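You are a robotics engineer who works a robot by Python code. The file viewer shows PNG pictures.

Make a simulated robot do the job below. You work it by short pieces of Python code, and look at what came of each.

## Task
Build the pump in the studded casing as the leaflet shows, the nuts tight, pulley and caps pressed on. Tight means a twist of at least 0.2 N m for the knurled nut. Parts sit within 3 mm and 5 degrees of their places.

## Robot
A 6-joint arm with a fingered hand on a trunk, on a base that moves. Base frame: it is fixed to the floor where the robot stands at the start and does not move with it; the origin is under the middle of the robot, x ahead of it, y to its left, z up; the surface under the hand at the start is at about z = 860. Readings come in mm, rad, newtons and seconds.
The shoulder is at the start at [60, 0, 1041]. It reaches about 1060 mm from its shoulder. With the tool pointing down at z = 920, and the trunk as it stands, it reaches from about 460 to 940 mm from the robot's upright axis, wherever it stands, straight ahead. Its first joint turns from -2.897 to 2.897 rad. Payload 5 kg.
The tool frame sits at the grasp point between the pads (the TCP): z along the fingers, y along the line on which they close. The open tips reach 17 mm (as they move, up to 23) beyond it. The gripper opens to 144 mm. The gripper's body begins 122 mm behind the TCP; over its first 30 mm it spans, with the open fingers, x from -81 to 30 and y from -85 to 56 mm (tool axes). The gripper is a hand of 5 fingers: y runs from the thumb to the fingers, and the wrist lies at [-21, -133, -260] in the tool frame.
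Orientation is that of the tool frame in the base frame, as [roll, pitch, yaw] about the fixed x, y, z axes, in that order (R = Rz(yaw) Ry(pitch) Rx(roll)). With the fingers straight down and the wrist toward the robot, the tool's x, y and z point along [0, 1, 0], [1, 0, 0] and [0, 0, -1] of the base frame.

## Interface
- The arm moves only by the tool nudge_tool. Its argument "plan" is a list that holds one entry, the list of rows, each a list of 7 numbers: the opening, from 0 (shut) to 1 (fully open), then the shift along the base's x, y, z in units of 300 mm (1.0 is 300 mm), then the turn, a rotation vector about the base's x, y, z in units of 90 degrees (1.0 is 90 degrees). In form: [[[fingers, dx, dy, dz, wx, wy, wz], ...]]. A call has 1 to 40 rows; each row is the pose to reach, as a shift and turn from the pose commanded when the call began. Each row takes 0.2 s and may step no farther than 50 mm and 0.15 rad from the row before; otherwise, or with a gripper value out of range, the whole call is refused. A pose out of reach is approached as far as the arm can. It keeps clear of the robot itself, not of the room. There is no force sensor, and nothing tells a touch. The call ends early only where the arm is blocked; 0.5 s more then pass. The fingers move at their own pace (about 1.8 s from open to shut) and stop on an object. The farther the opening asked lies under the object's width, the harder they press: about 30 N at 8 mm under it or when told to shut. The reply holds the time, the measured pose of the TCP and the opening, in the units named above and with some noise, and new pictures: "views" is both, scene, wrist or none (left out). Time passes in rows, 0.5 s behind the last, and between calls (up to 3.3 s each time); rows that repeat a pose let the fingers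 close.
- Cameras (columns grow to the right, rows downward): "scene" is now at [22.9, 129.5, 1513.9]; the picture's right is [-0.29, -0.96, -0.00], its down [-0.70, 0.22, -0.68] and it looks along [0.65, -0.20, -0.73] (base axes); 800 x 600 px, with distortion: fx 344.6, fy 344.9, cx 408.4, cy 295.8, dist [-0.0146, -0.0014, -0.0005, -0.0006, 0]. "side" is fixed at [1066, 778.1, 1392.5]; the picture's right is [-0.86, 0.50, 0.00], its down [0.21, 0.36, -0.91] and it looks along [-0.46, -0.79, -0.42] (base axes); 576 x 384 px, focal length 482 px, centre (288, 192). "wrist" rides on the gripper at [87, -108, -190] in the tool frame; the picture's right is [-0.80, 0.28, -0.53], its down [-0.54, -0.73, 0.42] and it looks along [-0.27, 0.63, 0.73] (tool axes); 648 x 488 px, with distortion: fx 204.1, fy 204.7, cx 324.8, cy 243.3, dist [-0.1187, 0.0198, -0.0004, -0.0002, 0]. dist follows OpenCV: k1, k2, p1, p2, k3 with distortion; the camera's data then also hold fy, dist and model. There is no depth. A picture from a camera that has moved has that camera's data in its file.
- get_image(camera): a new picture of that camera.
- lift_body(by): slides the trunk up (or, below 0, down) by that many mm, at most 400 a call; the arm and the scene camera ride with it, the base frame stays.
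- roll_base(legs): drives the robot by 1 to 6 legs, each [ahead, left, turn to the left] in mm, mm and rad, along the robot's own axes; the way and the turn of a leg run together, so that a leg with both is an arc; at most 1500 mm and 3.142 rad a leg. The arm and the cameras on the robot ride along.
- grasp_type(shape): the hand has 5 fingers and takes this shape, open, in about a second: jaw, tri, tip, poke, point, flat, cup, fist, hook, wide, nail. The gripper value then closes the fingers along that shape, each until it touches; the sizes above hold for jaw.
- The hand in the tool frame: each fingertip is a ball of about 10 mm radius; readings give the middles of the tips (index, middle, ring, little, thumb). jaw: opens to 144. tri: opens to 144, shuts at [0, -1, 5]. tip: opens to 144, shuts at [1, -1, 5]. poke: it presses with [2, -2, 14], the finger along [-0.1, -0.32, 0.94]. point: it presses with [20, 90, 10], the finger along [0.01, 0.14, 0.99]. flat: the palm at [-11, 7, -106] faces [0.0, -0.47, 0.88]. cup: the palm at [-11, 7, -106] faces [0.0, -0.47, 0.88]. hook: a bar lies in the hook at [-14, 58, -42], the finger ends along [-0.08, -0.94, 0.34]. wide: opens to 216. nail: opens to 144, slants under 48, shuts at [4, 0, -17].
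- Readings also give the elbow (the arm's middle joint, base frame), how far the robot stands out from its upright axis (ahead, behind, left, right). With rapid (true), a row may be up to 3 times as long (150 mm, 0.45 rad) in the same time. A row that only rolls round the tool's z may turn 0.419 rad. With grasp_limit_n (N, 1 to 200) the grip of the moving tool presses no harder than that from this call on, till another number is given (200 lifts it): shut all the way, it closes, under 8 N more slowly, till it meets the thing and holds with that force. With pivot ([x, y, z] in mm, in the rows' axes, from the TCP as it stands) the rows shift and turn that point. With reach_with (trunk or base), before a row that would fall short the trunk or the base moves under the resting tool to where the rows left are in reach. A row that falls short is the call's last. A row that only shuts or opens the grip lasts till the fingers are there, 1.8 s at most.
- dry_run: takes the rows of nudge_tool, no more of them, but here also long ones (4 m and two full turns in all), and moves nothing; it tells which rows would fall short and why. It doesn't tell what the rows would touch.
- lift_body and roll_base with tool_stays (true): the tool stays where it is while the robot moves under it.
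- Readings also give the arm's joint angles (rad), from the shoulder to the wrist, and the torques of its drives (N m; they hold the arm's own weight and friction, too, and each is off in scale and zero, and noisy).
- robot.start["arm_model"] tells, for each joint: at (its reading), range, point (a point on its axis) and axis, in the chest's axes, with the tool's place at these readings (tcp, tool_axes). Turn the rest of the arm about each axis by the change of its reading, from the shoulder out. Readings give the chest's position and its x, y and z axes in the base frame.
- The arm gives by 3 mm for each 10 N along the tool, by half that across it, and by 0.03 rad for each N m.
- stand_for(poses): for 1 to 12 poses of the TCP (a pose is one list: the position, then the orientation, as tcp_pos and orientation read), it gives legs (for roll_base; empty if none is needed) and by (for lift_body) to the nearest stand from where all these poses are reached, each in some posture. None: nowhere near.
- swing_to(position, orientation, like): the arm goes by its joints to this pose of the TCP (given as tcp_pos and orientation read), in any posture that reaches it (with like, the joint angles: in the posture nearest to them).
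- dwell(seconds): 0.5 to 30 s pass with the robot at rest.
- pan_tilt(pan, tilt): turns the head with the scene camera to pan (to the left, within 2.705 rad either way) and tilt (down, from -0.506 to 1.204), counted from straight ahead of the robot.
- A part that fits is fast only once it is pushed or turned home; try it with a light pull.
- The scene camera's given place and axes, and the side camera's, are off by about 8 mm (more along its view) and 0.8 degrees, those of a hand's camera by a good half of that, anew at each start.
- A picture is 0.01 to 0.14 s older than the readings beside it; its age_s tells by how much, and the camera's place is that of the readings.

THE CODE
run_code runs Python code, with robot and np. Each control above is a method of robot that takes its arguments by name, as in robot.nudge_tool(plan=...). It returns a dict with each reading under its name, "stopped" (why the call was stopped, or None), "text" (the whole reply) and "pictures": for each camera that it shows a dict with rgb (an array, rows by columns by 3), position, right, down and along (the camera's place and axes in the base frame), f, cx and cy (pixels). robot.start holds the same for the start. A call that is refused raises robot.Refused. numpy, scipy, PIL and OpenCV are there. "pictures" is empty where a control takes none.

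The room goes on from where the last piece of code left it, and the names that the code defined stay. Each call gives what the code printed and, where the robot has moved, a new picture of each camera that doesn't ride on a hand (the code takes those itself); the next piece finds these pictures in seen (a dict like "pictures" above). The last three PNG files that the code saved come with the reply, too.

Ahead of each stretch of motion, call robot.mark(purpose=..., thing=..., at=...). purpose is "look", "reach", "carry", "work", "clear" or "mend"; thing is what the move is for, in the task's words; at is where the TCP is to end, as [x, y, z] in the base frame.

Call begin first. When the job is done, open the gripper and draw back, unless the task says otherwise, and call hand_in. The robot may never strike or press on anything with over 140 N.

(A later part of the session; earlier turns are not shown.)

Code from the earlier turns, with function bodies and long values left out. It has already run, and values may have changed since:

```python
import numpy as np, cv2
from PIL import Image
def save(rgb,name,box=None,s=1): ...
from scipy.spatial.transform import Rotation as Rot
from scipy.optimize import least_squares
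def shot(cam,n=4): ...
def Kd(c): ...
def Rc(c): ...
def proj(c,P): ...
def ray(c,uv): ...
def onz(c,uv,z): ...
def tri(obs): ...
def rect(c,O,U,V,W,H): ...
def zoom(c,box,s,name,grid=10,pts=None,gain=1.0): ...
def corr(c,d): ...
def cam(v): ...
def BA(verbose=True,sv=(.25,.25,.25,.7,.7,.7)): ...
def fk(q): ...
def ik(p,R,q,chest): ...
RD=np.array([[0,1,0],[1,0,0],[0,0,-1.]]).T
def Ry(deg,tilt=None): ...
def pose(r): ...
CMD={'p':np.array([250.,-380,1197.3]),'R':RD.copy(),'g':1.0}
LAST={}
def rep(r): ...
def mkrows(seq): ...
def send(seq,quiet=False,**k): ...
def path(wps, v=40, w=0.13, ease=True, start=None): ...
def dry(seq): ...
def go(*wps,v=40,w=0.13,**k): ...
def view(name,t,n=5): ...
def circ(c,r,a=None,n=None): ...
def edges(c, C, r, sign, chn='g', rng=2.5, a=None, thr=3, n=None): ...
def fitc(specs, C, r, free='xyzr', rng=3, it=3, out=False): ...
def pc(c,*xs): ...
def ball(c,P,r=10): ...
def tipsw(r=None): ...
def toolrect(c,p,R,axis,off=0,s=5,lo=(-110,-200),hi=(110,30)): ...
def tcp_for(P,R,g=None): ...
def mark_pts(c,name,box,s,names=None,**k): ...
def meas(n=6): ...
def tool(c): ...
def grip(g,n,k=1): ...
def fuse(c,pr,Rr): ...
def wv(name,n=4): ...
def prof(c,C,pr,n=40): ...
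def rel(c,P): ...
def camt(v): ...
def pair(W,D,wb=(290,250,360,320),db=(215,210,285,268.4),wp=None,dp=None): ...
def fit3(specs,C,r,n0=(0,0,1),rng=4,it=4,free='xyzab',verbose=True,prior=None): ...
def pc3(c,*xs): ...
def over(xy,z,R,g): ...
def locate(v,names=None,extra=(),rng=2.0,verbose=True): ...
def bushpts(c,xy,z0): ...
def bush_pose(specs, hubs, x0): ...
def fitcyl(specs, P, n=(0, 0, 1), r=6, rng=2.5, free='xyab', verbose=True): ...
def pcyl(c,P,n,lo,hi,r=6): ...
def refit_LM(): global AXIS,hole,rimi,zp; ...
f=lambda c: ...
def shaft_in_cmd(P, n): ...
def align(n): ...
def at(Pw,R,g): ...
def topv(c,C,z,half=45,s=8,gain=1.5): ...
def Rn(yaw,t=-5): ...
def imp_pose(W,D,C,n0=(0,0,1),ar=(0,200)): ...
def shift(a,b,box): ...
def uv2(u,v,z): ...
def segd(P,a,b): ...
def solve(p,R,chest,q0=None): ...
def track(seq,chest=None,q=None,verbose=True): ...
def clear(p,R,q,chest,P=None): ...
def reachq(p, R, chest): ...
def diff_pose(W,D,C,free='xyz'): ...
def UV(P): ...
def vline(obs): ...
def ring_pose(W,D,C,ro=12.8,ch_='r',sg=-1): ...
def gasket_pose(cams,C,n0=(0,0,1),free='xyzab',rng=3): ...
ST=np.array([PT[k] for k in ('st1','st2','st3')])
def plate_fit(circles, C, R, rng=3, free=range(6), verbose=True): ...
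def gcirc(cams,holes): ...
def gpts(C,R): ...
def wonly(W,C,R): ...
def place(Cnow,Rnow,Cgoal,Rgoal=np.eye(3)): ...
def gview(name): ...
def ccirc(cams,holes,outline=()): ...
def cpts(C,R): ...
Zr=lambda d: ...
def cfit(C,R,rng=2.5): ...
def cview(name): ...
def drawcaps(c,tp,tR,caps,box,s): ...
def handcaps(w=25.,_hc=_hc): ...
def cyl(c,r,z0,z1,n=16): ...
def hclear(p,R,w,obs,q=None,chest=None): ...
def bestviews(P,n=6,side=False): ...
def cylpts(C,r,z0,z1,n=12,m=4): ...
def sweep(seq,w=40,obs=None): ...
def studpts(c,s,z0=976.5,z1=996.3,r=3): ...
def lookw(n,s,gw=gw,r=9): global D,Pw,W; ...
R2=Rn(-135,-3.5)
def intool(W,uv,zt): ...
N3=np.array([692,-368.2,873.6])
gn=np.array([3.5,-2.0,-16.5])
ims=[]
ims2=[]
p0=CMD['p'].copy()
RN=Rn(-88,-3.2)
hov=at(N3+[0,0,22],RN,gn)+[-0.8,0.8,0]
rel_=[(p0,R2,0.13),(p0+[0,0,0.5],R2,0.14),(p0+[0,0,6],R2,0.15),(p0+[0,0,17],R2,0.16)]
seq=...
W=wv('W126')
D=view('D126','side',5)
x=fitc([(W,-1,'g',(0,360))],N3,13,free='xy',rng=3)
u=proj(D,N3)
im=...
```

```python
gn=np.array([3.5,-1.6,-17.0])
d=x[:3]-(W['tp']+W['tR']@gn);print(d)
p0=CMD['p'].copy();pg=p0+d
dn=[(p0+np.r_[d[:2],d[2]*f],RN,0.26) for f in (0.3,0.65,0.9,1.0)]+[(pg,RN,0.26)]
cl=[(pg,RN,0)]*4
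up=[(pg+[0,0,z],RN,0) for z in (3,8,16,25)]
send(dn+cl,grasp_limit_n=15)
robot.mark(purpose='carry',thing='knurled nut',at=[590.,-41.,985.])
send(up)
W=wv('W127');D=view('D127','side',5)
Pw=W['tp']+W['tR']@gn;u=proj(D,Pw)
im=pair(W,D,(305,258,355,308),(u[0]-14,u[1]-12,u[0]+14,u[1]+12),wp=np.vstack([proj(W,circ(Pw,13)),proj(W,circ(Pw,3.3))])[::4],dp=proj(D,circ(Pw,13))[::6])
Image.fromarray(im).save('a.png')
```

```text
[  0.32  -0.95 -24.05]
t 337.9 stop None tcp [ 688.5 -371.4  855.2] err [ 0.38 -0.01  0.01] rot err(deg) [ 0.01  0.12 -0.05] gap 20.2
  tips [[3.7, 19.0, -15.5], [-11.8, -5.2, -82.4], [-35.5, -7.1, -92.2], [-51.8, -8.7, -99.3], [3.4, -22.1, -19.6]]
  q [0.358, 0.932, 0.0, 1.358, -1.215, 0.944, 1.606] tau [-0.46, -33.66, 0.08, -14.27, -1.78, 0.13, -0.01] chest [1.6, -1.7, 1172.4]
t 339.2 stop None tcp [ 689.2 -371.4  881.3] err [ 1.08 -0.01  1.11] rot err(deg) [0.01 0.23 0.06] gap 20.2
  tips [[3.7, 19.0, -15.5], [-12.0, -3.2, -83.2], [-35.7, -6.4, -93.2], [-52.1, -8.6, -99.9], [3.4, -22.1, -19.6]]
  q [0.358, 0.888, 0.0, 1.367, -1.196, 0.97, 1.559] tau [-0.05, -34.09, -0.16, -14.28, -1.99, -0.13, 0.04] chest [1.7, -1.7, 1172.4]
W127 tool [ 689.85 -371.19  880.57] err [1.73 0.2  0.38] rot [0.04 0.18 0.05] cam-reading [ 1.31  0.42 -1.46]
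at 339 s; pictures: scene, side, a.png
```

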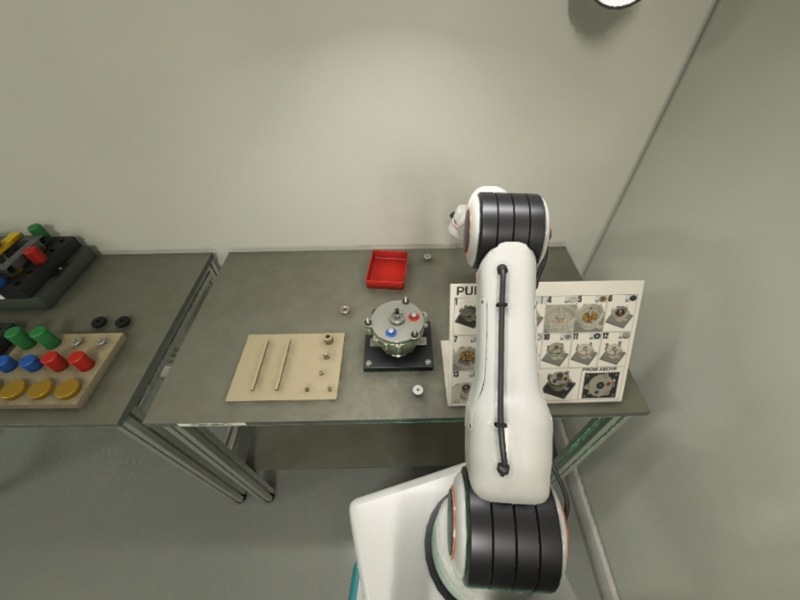

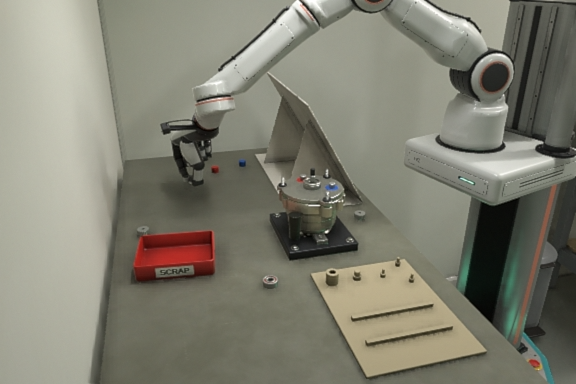

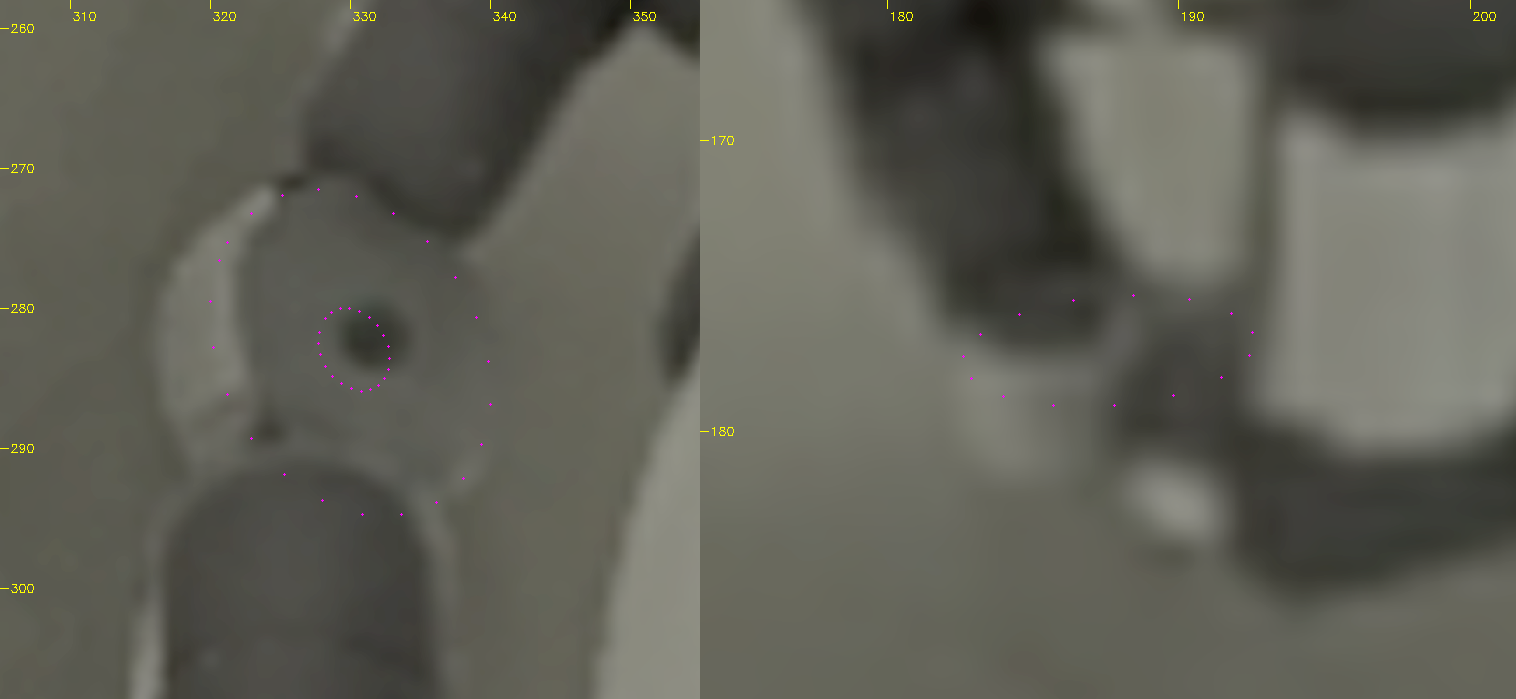

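```python
def nutpts(c,C,n=(0,0,1),r=13,h=10):
    n=np.array(n,float);n/=np.linalg.norm(n)
    return np.vstack([proj(c,circ(C,r,n=n))[::2],proj(c,circ(C,3.25,n=n))[::5],proj(c,circ(C-n*h,r,n=n))[::2]])
W=cam('W127');W=camt('W127')
g1=intool(W,(331.7,282.3),-18.4);print(g1)
C=W['tp']+W['tR']@g1
ims=[]
for t in (-8,0,8):
    n=Rot.from_rotvec(W['tR'][:,1]*np.radians(t)).apply([0,0,1.])
    c2=dict(W);c2['rgb']=np.clip((W['rgb'].astype(float)-25)*2.6,0,255).astype(np.uint8)
    ims.append(zoom(c2,(312,266,346,300),15,None,pts=nutpts(W,C,n)))
Image.fromarray(np.hstack(ims)).save('a.png')
```

```text
[  2.8   -0.88 -18.4 ]
at 339 s; pictures: a.png
```

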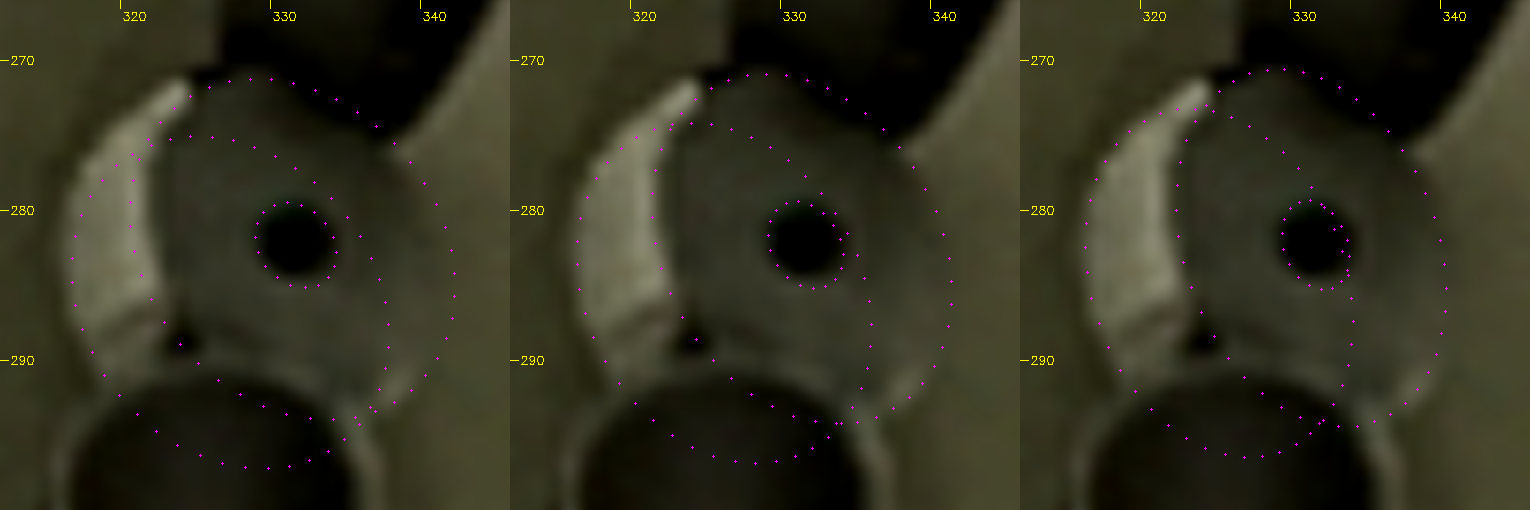

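```python
gn1=np.array([2.9,-1.0,-18.4]);RA=Rn(-78,-3.2)
ph=at([ST[1][0],ST[1][1],996.3+5+13.3],RA,gn1)+[-1.2,0.9,-0.5]
seq=path([((688,-350,930),RN,0),((660,-150,1015),Rn(-82,-3.2),0),(ph+[8,-12,18],RA,0),(ph,RA,0)],v=40,w=0.1)
sweep(seq);print(ph)
send(seq,grasp_limit_n=15)
def lookn(n,s,g,names=['wFR','bear','nut1','wFL'],box=(295,255,355,315)):
    global W,D,Pw
    wv('W%d'%n);W=locate('W%d'%n,names);D=view('D%d'%n,'side',5)
    Pw=W['tp']+W['tR']@g;u=proj(D,s)
    print('nut top',Pw,'stud',s)
    im=pair(W,D,box,(u[0]-20,u[1]-17,u[0]+20,u[1]+17),wp=np.vstack([nutpts(W,Pw)[::2],studpts(W,s)]),dp=np.vstack([nutpts(D,Pw)[::3],studpts(D,s)]))
    Image.fromarray(im).save('a.png');Image.fromarray(W['rgb']).resize((1296,976)).save('b.png')
lookn(128,ST[1],gn1)
```

```text
13 rows {'leaf': (29, 11), 'shaft': (25, 12), 'boss': (21, 12), 'ports': (47, 12), 'cover': (24, 12), 'st1': (45, 12), 'st2': (17, 12), 'st3': (81, 12)} q [-0.21  0.34  0.    1.96 -1.18  1.22  1.76] step 0.08
[591.07 -40.29 995.78]
t 342.5 stop None tcp [590.4 -40.  997.8] err [-0.67  0.29  2.02] rot err(deg) [-0.04  0.28 -0.08] gap 19.9
  tips [[3.7, 19.0, -15.5], [-12.0, -3.2, -83.2], [-35.1, -5.9, -92.7], [-52.1, -8.6, -99.9], [3.9, -23.1, -17.5]]
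  q [-0.209, 0.34, 0.0, 1.95, -1.182, 1.229, 1.745] tau [-0.19, -22.7, 0.23, -13.54, -1.89, 0.42, 0.0] chest [1.3, -0.3, 1171.4]
W128 tool [590.18 -38.88 997.71] err [-0.89  1.41  1.93] rot [-0.08  0.21 -0.09] cam-reading [-0.45  2.24 -0.17]
W128 located by 3 d [-0.66 -0.12 -0.71  0.   -0.02  0.07] res 0.1 tool [590.82 -38.17 997.89] err [-0.24  2.11  2.11]
nut top [ 593.31  -35.57 1016.2 ] stud [594.68 -38.6  996.28]
at 343 s; pictures: scene, side, a.png, b.png
```

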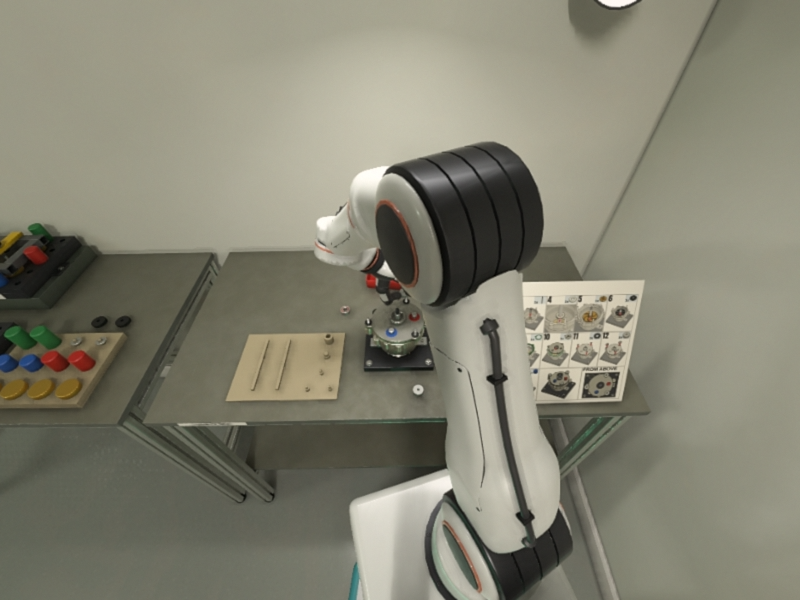

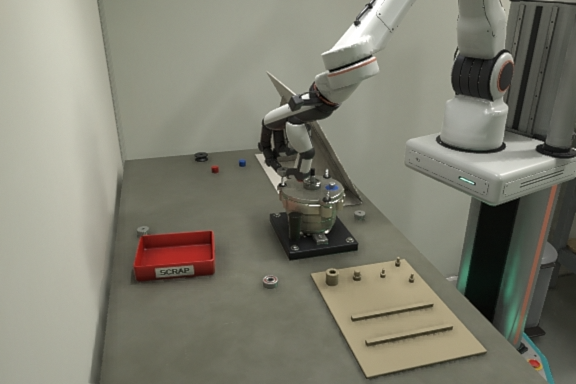

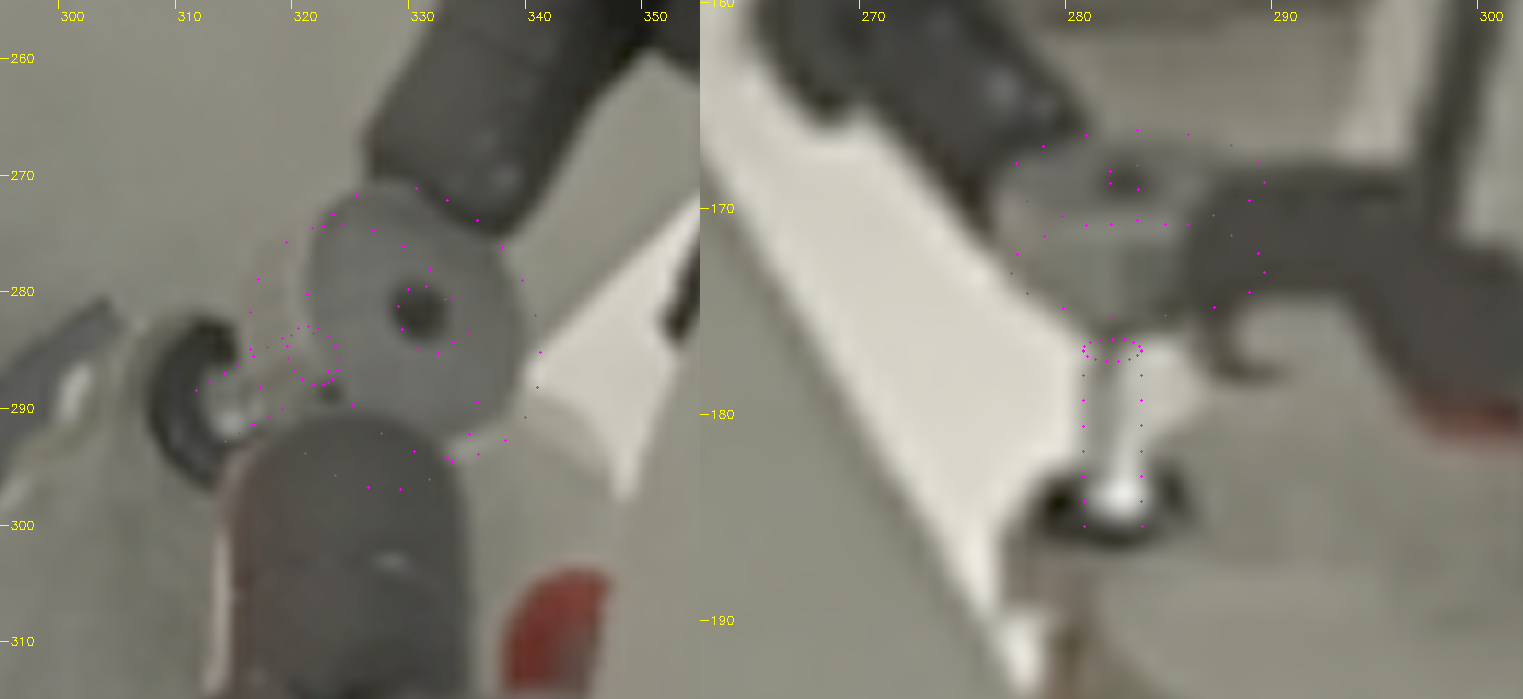

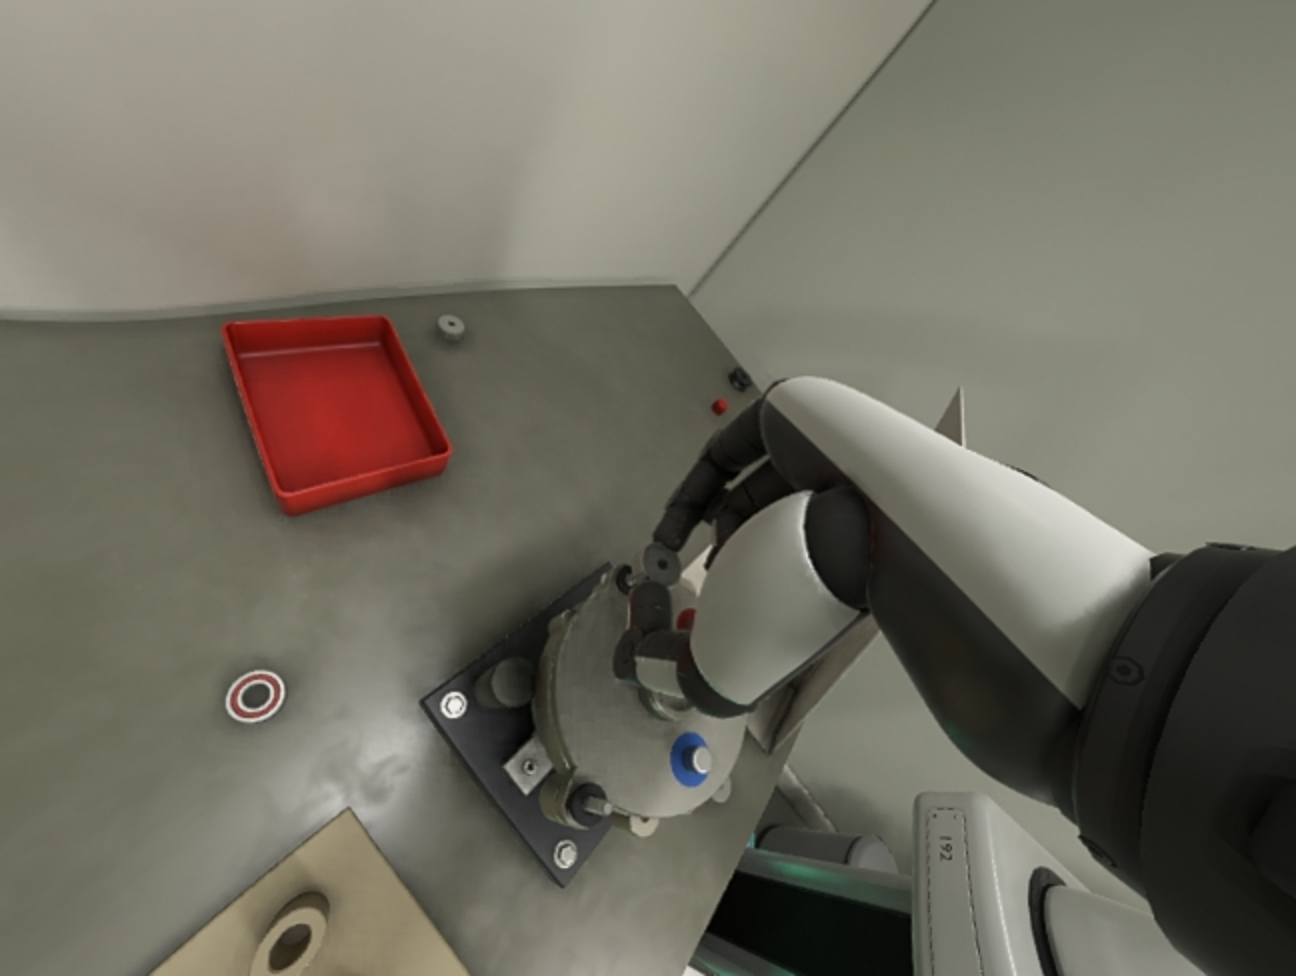

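```python
def darkc(c,uv,r=4):
    g=c['rgb'].astype(float).mean(2);y,x=np.mgrid[:g.shape[0],:g.shape[1]]
    uv=np.array(uv,float)
    for i in range(3):
        m=np.hypot(x-uv[0],y-uv[1])<r;bg=np.median(g[(np.hypot(x-uv[0],y-uv[1])<r+1.2)&~m]);w=np.clip(bg-g-3,0,None)*m
        uv=np.array([(w*x).sum(),(w*y).sum()])/w.sum()
    return uv
uw=darkc(W,(331,281.8),4.2);ud=darkc(D,(282.8,168.7),1.8);print(uw,ud)
C,res=tri([(W,uw),(D,ud)]);print(C,res,rel(W,C))
a_,p_,N_=edges(W,C,13,1,'g',2.0,None,thr=6)
def f(y):
    n=np.array([y[0],y[1],1]);cc=C+[y[2],y[3],0]
    return np.r_[((proj(W,circ(cc,13,a_,n=n))-p_)*N_).sum(1),y[:2]*3]
s=least_squares(f,[0,0,0,0],loss='cauchy',f_scale=.2);print(len(a_),np.degrees(s.x[:2]),s.x[2:],np.median(abs(s.fun)))
n=np.array([s.x[0],s.x[1],1])
Image.fromarray(np.hstack([zoom(W,(305,262,345,302),17.5,None,gain=1.5,pts=np.vstack([nutpts(W,C+np.r_[s.x[2:],0],n),studpts(W,ST[1])])),zoom(W,(305,262,345,302),17.5,None,gain=1.5,pts=p_)])).save('a.png')
ims=[]
for s_ in ST[:1]:
    u=proj(W,s_-[0,0,8]);Image.fromarray(zoom(W,(u[0]-16,u[1]-16,u[0]+16,u[1]+16),20,None,gain=1.3,pts=studpts(W,s_))).save('b.png')
```

```text
[331.04 281.68] [282.91 168.62]
[ 594.24  -36.08 1015.89] [array([-0. , -0.1]), array([0.1, 0. ])] [  3.7   -0.33 -18.06]
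66 [-4.96  1.13] [0.07 0.07] 0.1703069015991024
at 343 s; pictures: a.png, b.png
```

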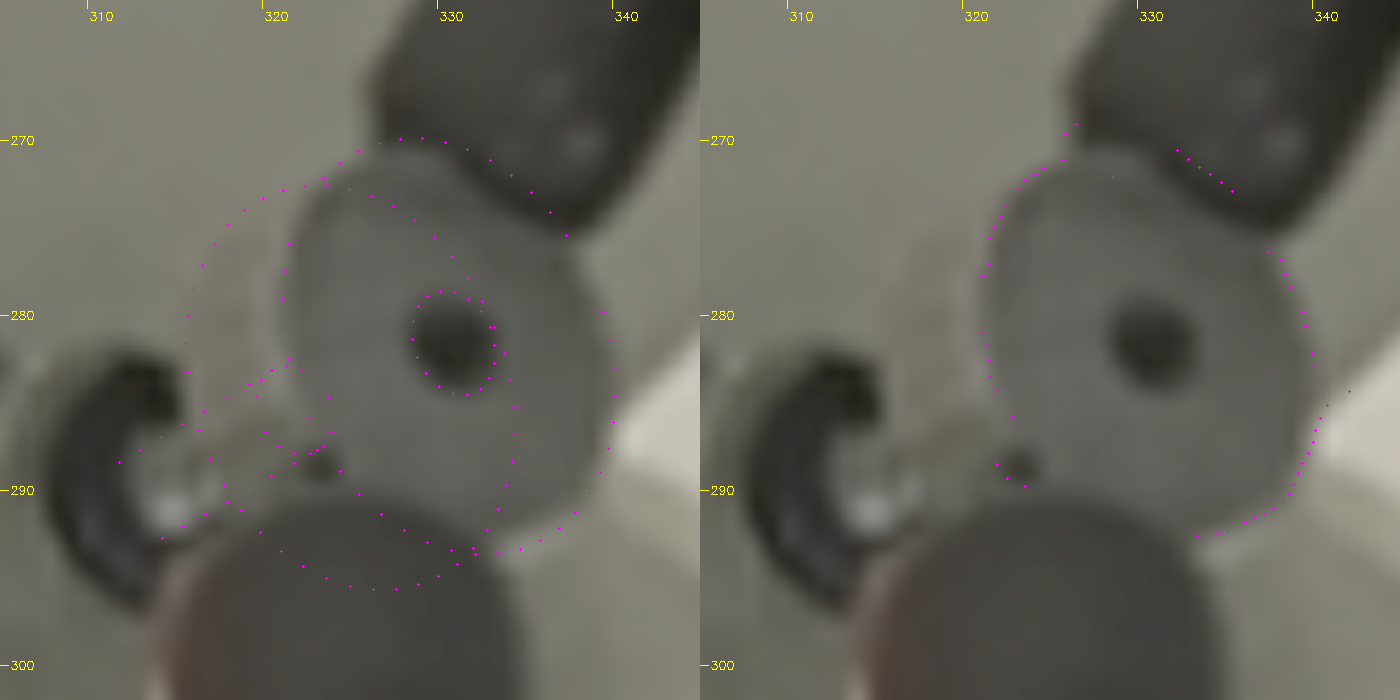

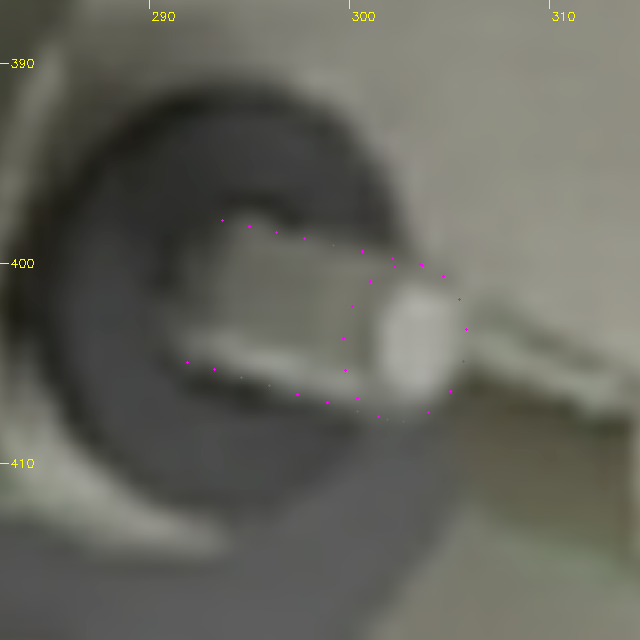

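```python
gn1=rel(W,C)
dR=align(np.array([-0.065,0.015,1]));RB=dR@CMD['R']
off=W['tp']-C
def nutpose(top,err=W['tp']-CMD['p']): return np.array([ST[1][0],ST[1][1],top])+dR@off-err
pa=nutpose(1013.5);print(pa,CMD['p'])
seq=path([(pa,RB,0)],v=10,w=0.035)+[(nutpose(t),RB,0) for t in (1012,1010.3,1008.5,1006.5)]
send(seq)
lookn(129,ST[1],gn1)
uw=darkc(W,(331,281.8),4.2);print(uw)
```

```text
[590.35 -42.54 993.62] [591.07 -40.29 995.78]
t 344.5 stop None tcp [591.4 -42.5 987.1] err [1.05 0.04 0.48] rot err(deg) [ 0.09 -0.12 -0.08] gap 19.8
  tips [[3.7, 19.0, -15.5], [-12.0, -3.2, -83.2], [-35.1, -5.9, -92.7], [-52.1, -8.6, -99.9], [4.1, -22.7, -18.6]]
  q [-0.185, 0.382, 0.0, 1.906, -1.143, 1.248, 1.66] tau [0.38, -22.94, -0.1, -12.83, -2.34, 0.35, 0.09] chest [1.2, -0.1, 1171.4]
W129 tool [591.88 -42.45 986.9 ] err [1.53 0.09 0.28] rot [-0.02 -0.14 -0.09] cam-reading [ 0.96  0.09 -0.39]
W129 located by 2 d [ 0.91  0.21 -0.19 -0.01 -0.04 -0.33] res 0.1 tool [591.13 -42.58 987.48] err [ 0.78 -0.04  0.86]
nut top [ 595.59  -40.78 1005.28] stud [594.68 -38.6  996.28]
[331.07 281.96]
at 344 s; pictures: scene, side, a.png, b.png
```

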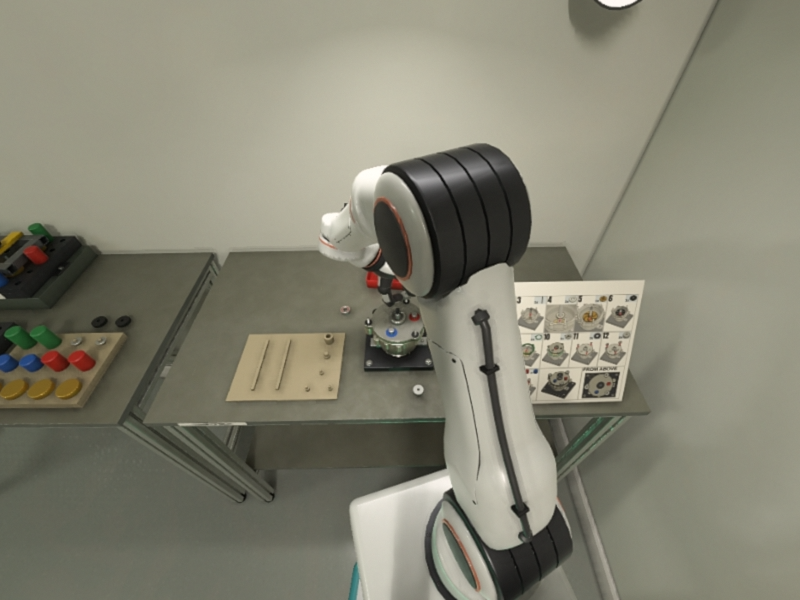

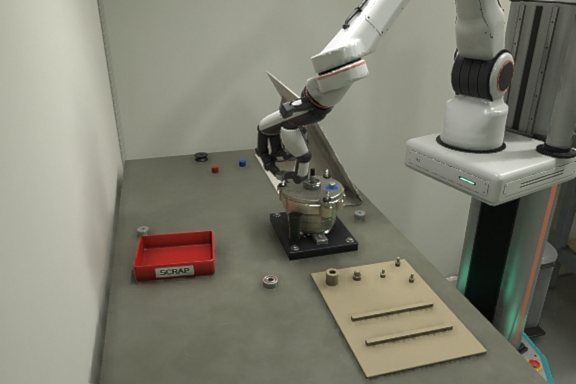

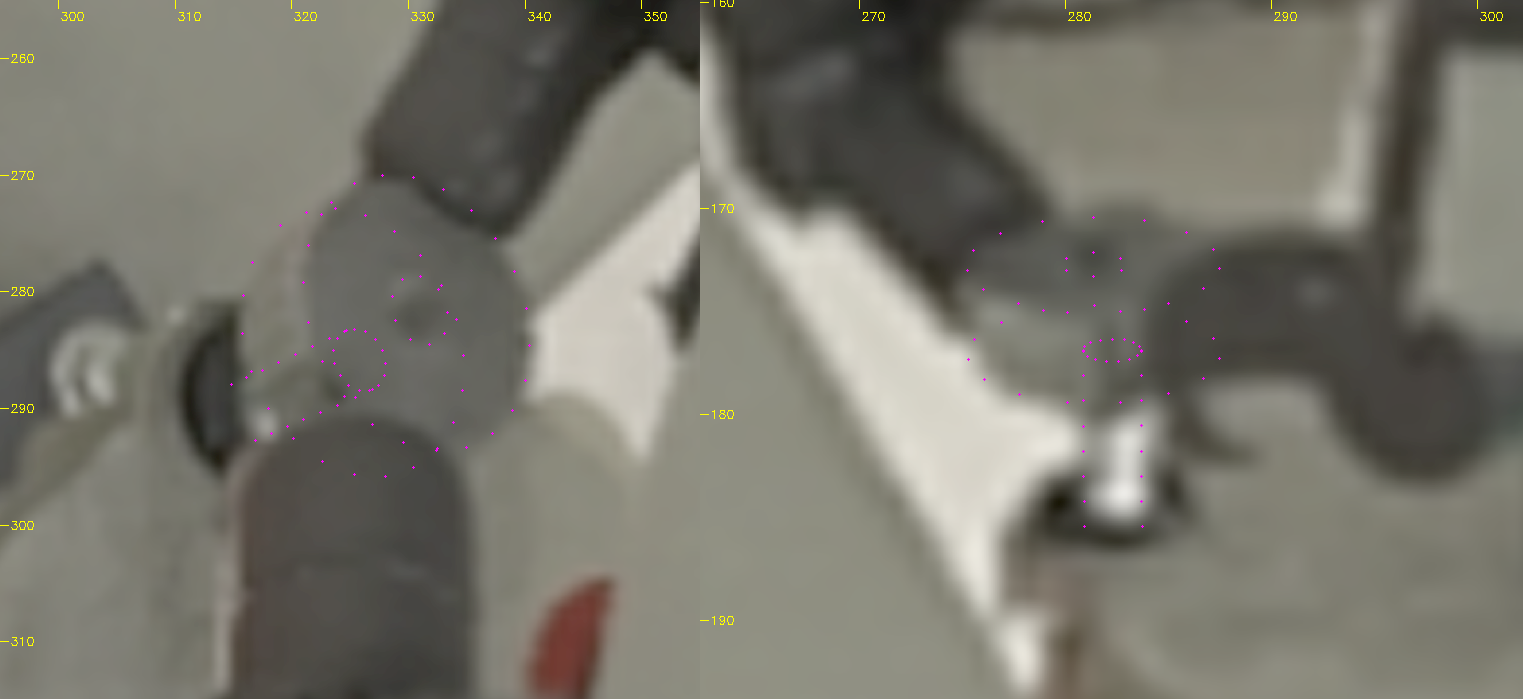

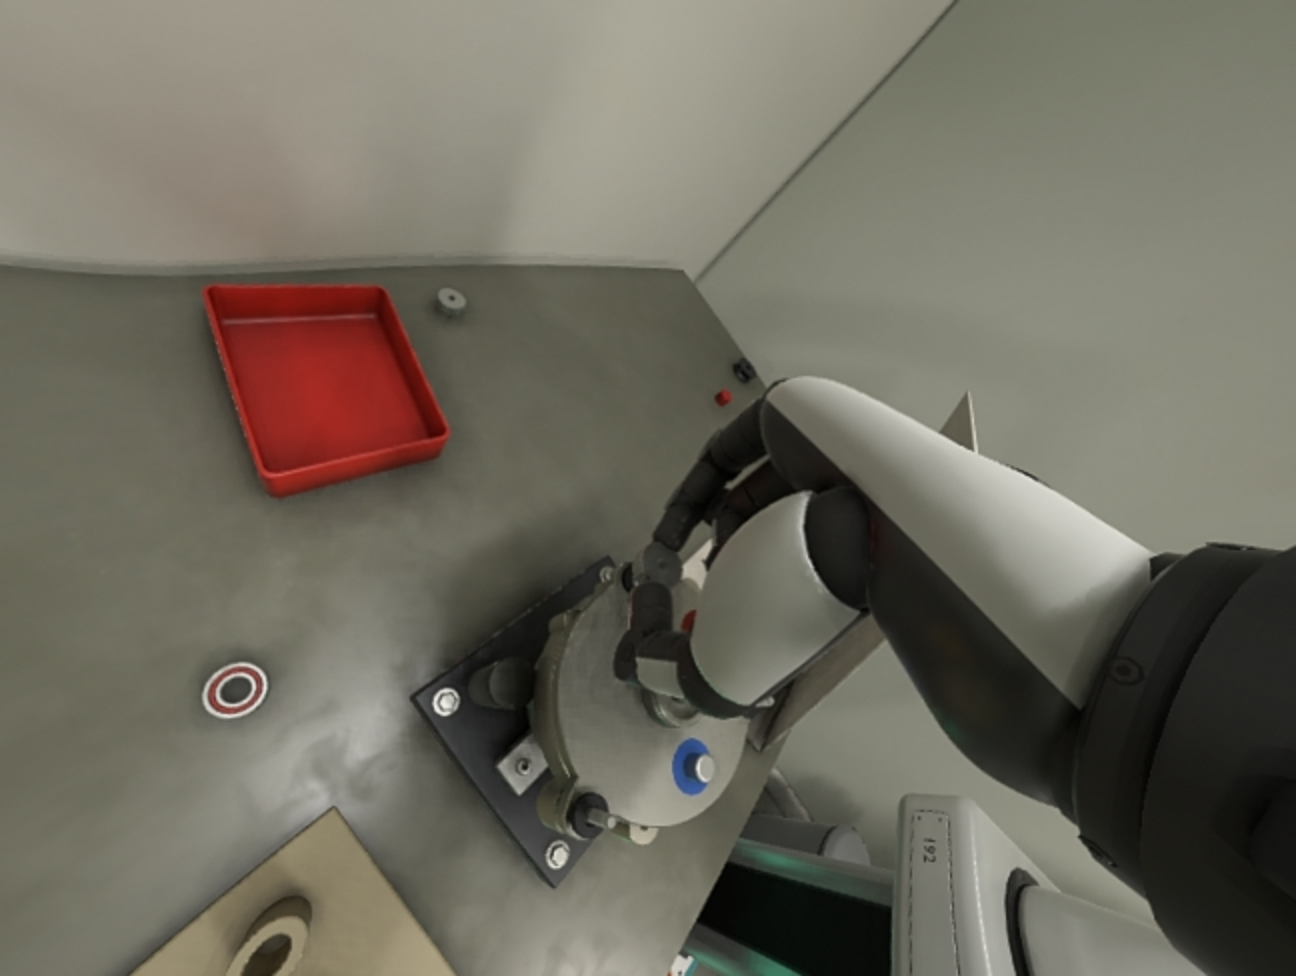

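```python
p0=CMD['p']+[-0.6,1.7,0]
send([(p0-[0,0,dz],RB,0) for dz in (0.5,2,3.5,5)])
lookn(130,ST[1],gn1)
uw=darkc(W,(331,281.8),4.2);print(uw)
```

```text
t 345.6 stop None tcp [590.5 -41.2 982. ] err [ 0.75 -0.36  0.38] rot err(deg) [ 0.09 -0.12 -0.19] gap 19.9
  tips [[3.7, 19.0, -15.5], [-12.0, -3.2, -83.2], [-35.1, -5.9, -92.7], [-52.1, -8.6, -99.9], [2.5, -22.4, -18.1]]
  q [-0.188, 0.389, 0.0, 1.909, -1.145, 1.239, 1.674] tau [-0.59, -23.95, 0.08, -12.89, -1.81, 0.2, 0.03] chest [1.3, -0.5, 1171.4]
W130 tool [590.32 -41.43 982.03] err [ 0.57 -0.59  0.4 ] rot [-0.04 -0.09 -0.19] cam-reading [-0.36 -0.47  0.05]
W130 located by 2 d [-0.06 -0.22 -0.29  0.19 -0.2  -1.2 ] res 0.1 tool [590.56 -41.33 982.28] err [ 0.81 -0.49  0.66]
nut top [ 595.04  -39.53 1000.08] stud [594.68 -38.6  996.28]
[330.35 281.75]
at 346 s; pictures: scene, side, a.png, b.png
```

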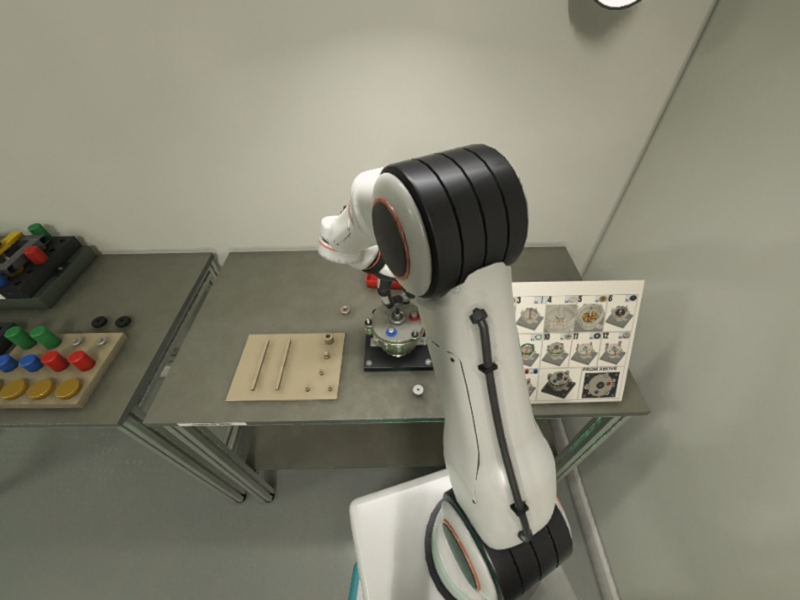

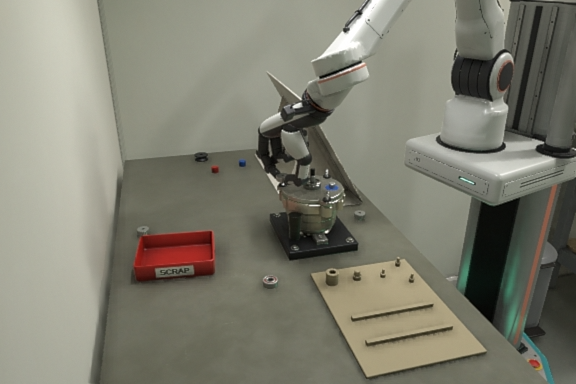

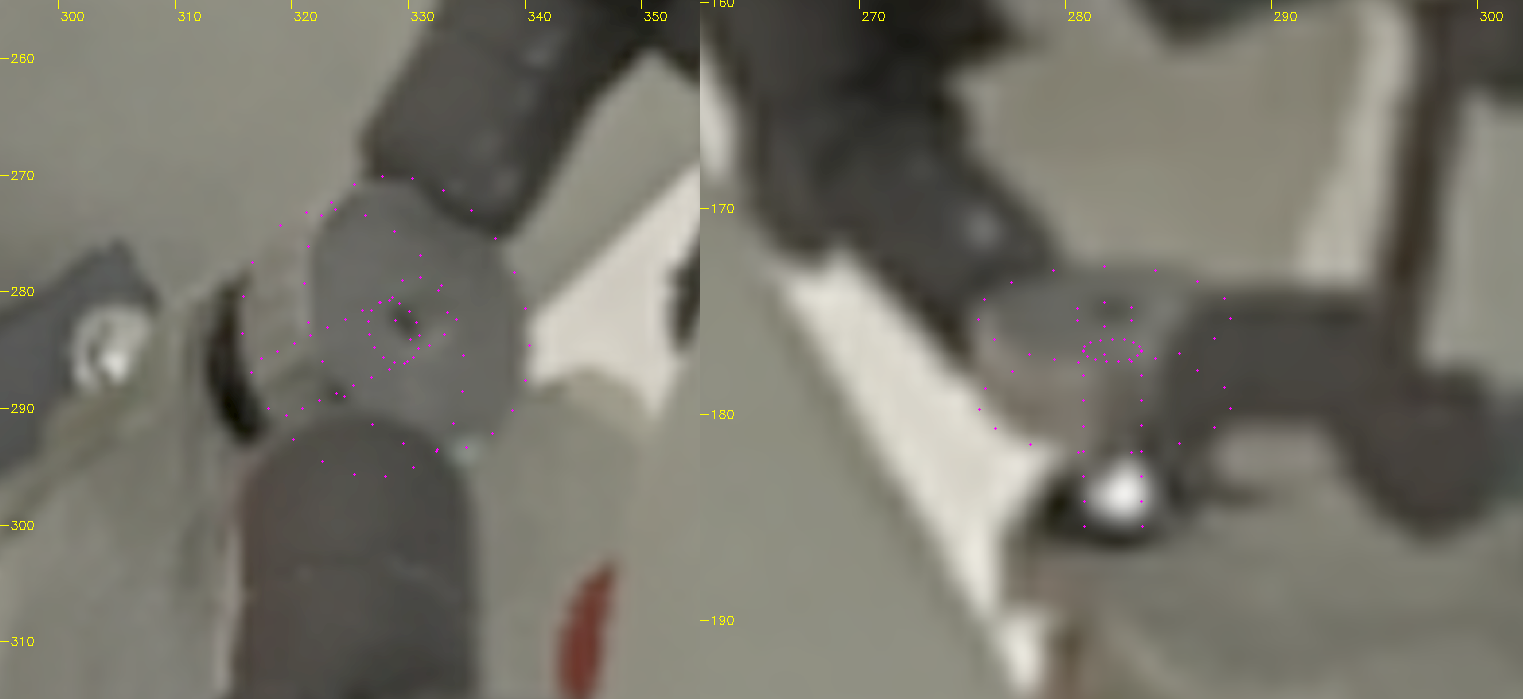

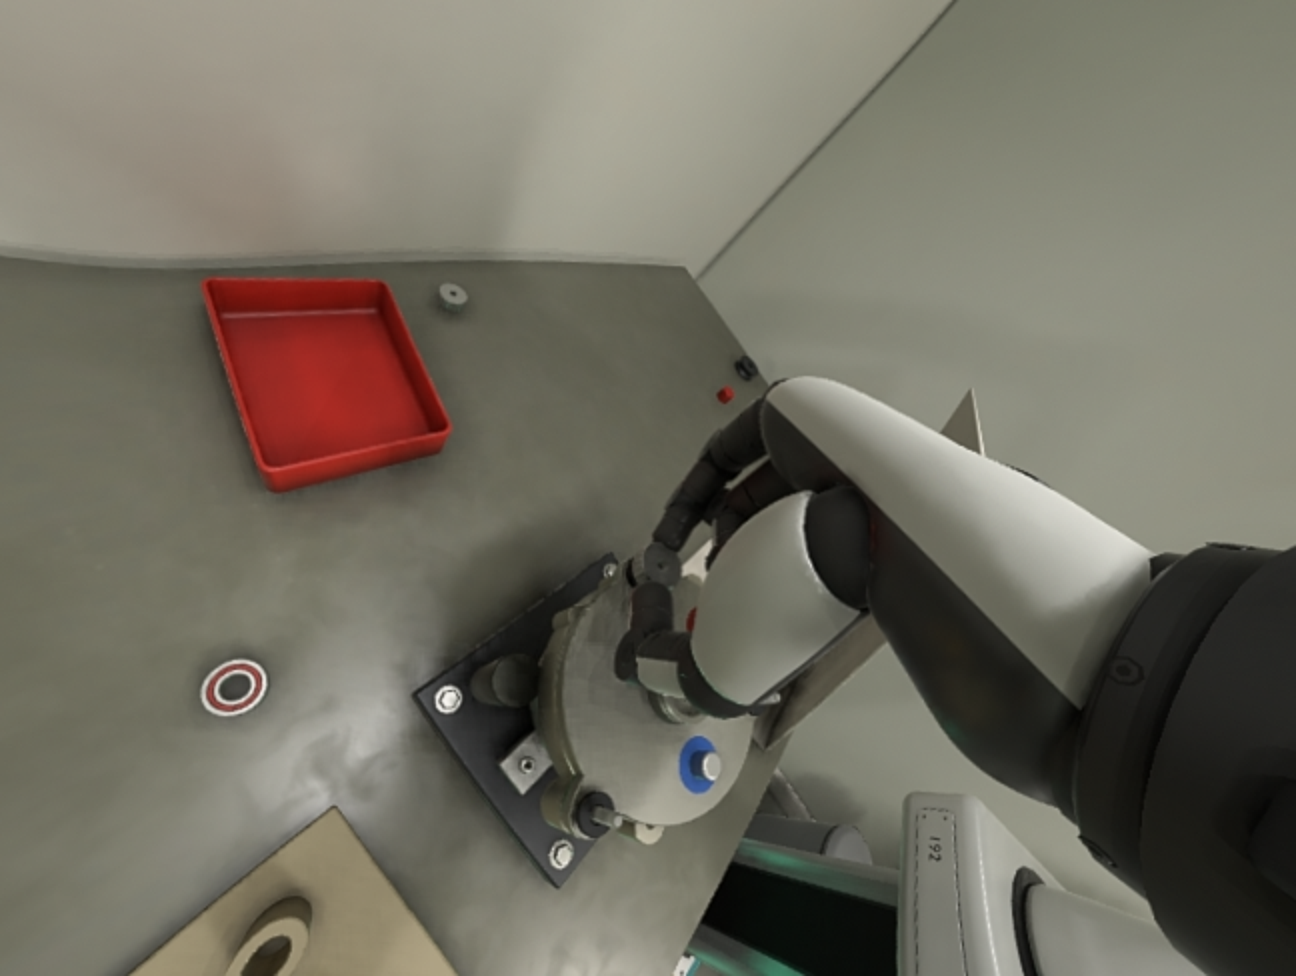

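```python
p0=CMD['p']+[-0.2,0.6,0]
send([(p0-[0,0,dz],RB,0) for dz in (2,4,5.5,7)])
lookn(131,ST[1],gn1)
print(LAST['text'])
```

```text
t 346.7 stop None tcp [590.8 -42.5 979.2] err [ 1.25 -2.26  4.58] rot err(deg) [-0.04 -0.32 -0.18] gap 21.1
  tips [[4.3, 17.9, -16.7], [-12.0, -3.2, -83.2], [-35.1, -5.9, -92.7], [-52.1, -8.6, -99.9], [0.8, -22.2, -19.0]]
  q [-0.188, 0.396, 0.0, 1.911, -1.147, 1.23, 1.689] tau [-2.01, -20.04, -0.06, -10.94, -0.87, -0.48, -0.01] chest [0.8, -0.6, 1171.6]
W131 tool [590.92 -41.65 978.66] err [ 1.37 -1.41  4.04] rot [-0.03 -0.26 -0.18] cam-reading [ 0.24  1.7  -1.08]
W131 located by 2 d [-0.04  0.23 -0.25  0.03 -0.16 -0.72] res 0.1 tool [590.83 -41.33 978.72] err [ 1.28 -1.09  4.1 ]
nut top [595.26 -39.52 996.52] stud [594.68 -38.6  996.28]
time: 346.7
tcp_pos: [590.8, -42.5, 979.2]
orientation: [3.112, 0.055, 0.207]
finger_gap: 21.1
shape: nail
fingertips: [[4.3, 17.9, -16.7], [-12.0, -3.2, -83.2], [-35.1, -5.9, -92.7], [-52.1, -8.6, -99.9], [0.8, -22.2, -19.0]]
joint angles: [-0.188, 0.396, 0.0, 1.911, -1.147, 1.23, 1.689]
joint torques: [-2.01, -20.04, -0.06, -10.94, -0.87, -0.48, -0.01]
elbow: [225.1, 32.5, 1483.7]
joints allow a turn about the tool's z of: [2.443, -1.047]
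trunk travel left (down, up): [-580.0, 10.0]
robot x, y, heading: [-1.5, 2.6, -0.0]
stands out: [678.0, 319.0, 319.0, 319.0]
chest position: [0.8, -0.6, 1171.6]
chest axes: [[1.0, -0.0001, -0.0006], [0.0001, 1.0, -0.0004], [0.0006, 0.0004, 1.0]]
head pan, tilt: [-0.298, 0.819]
at 347 s; pictures: scene, side, a.png, b.png
```

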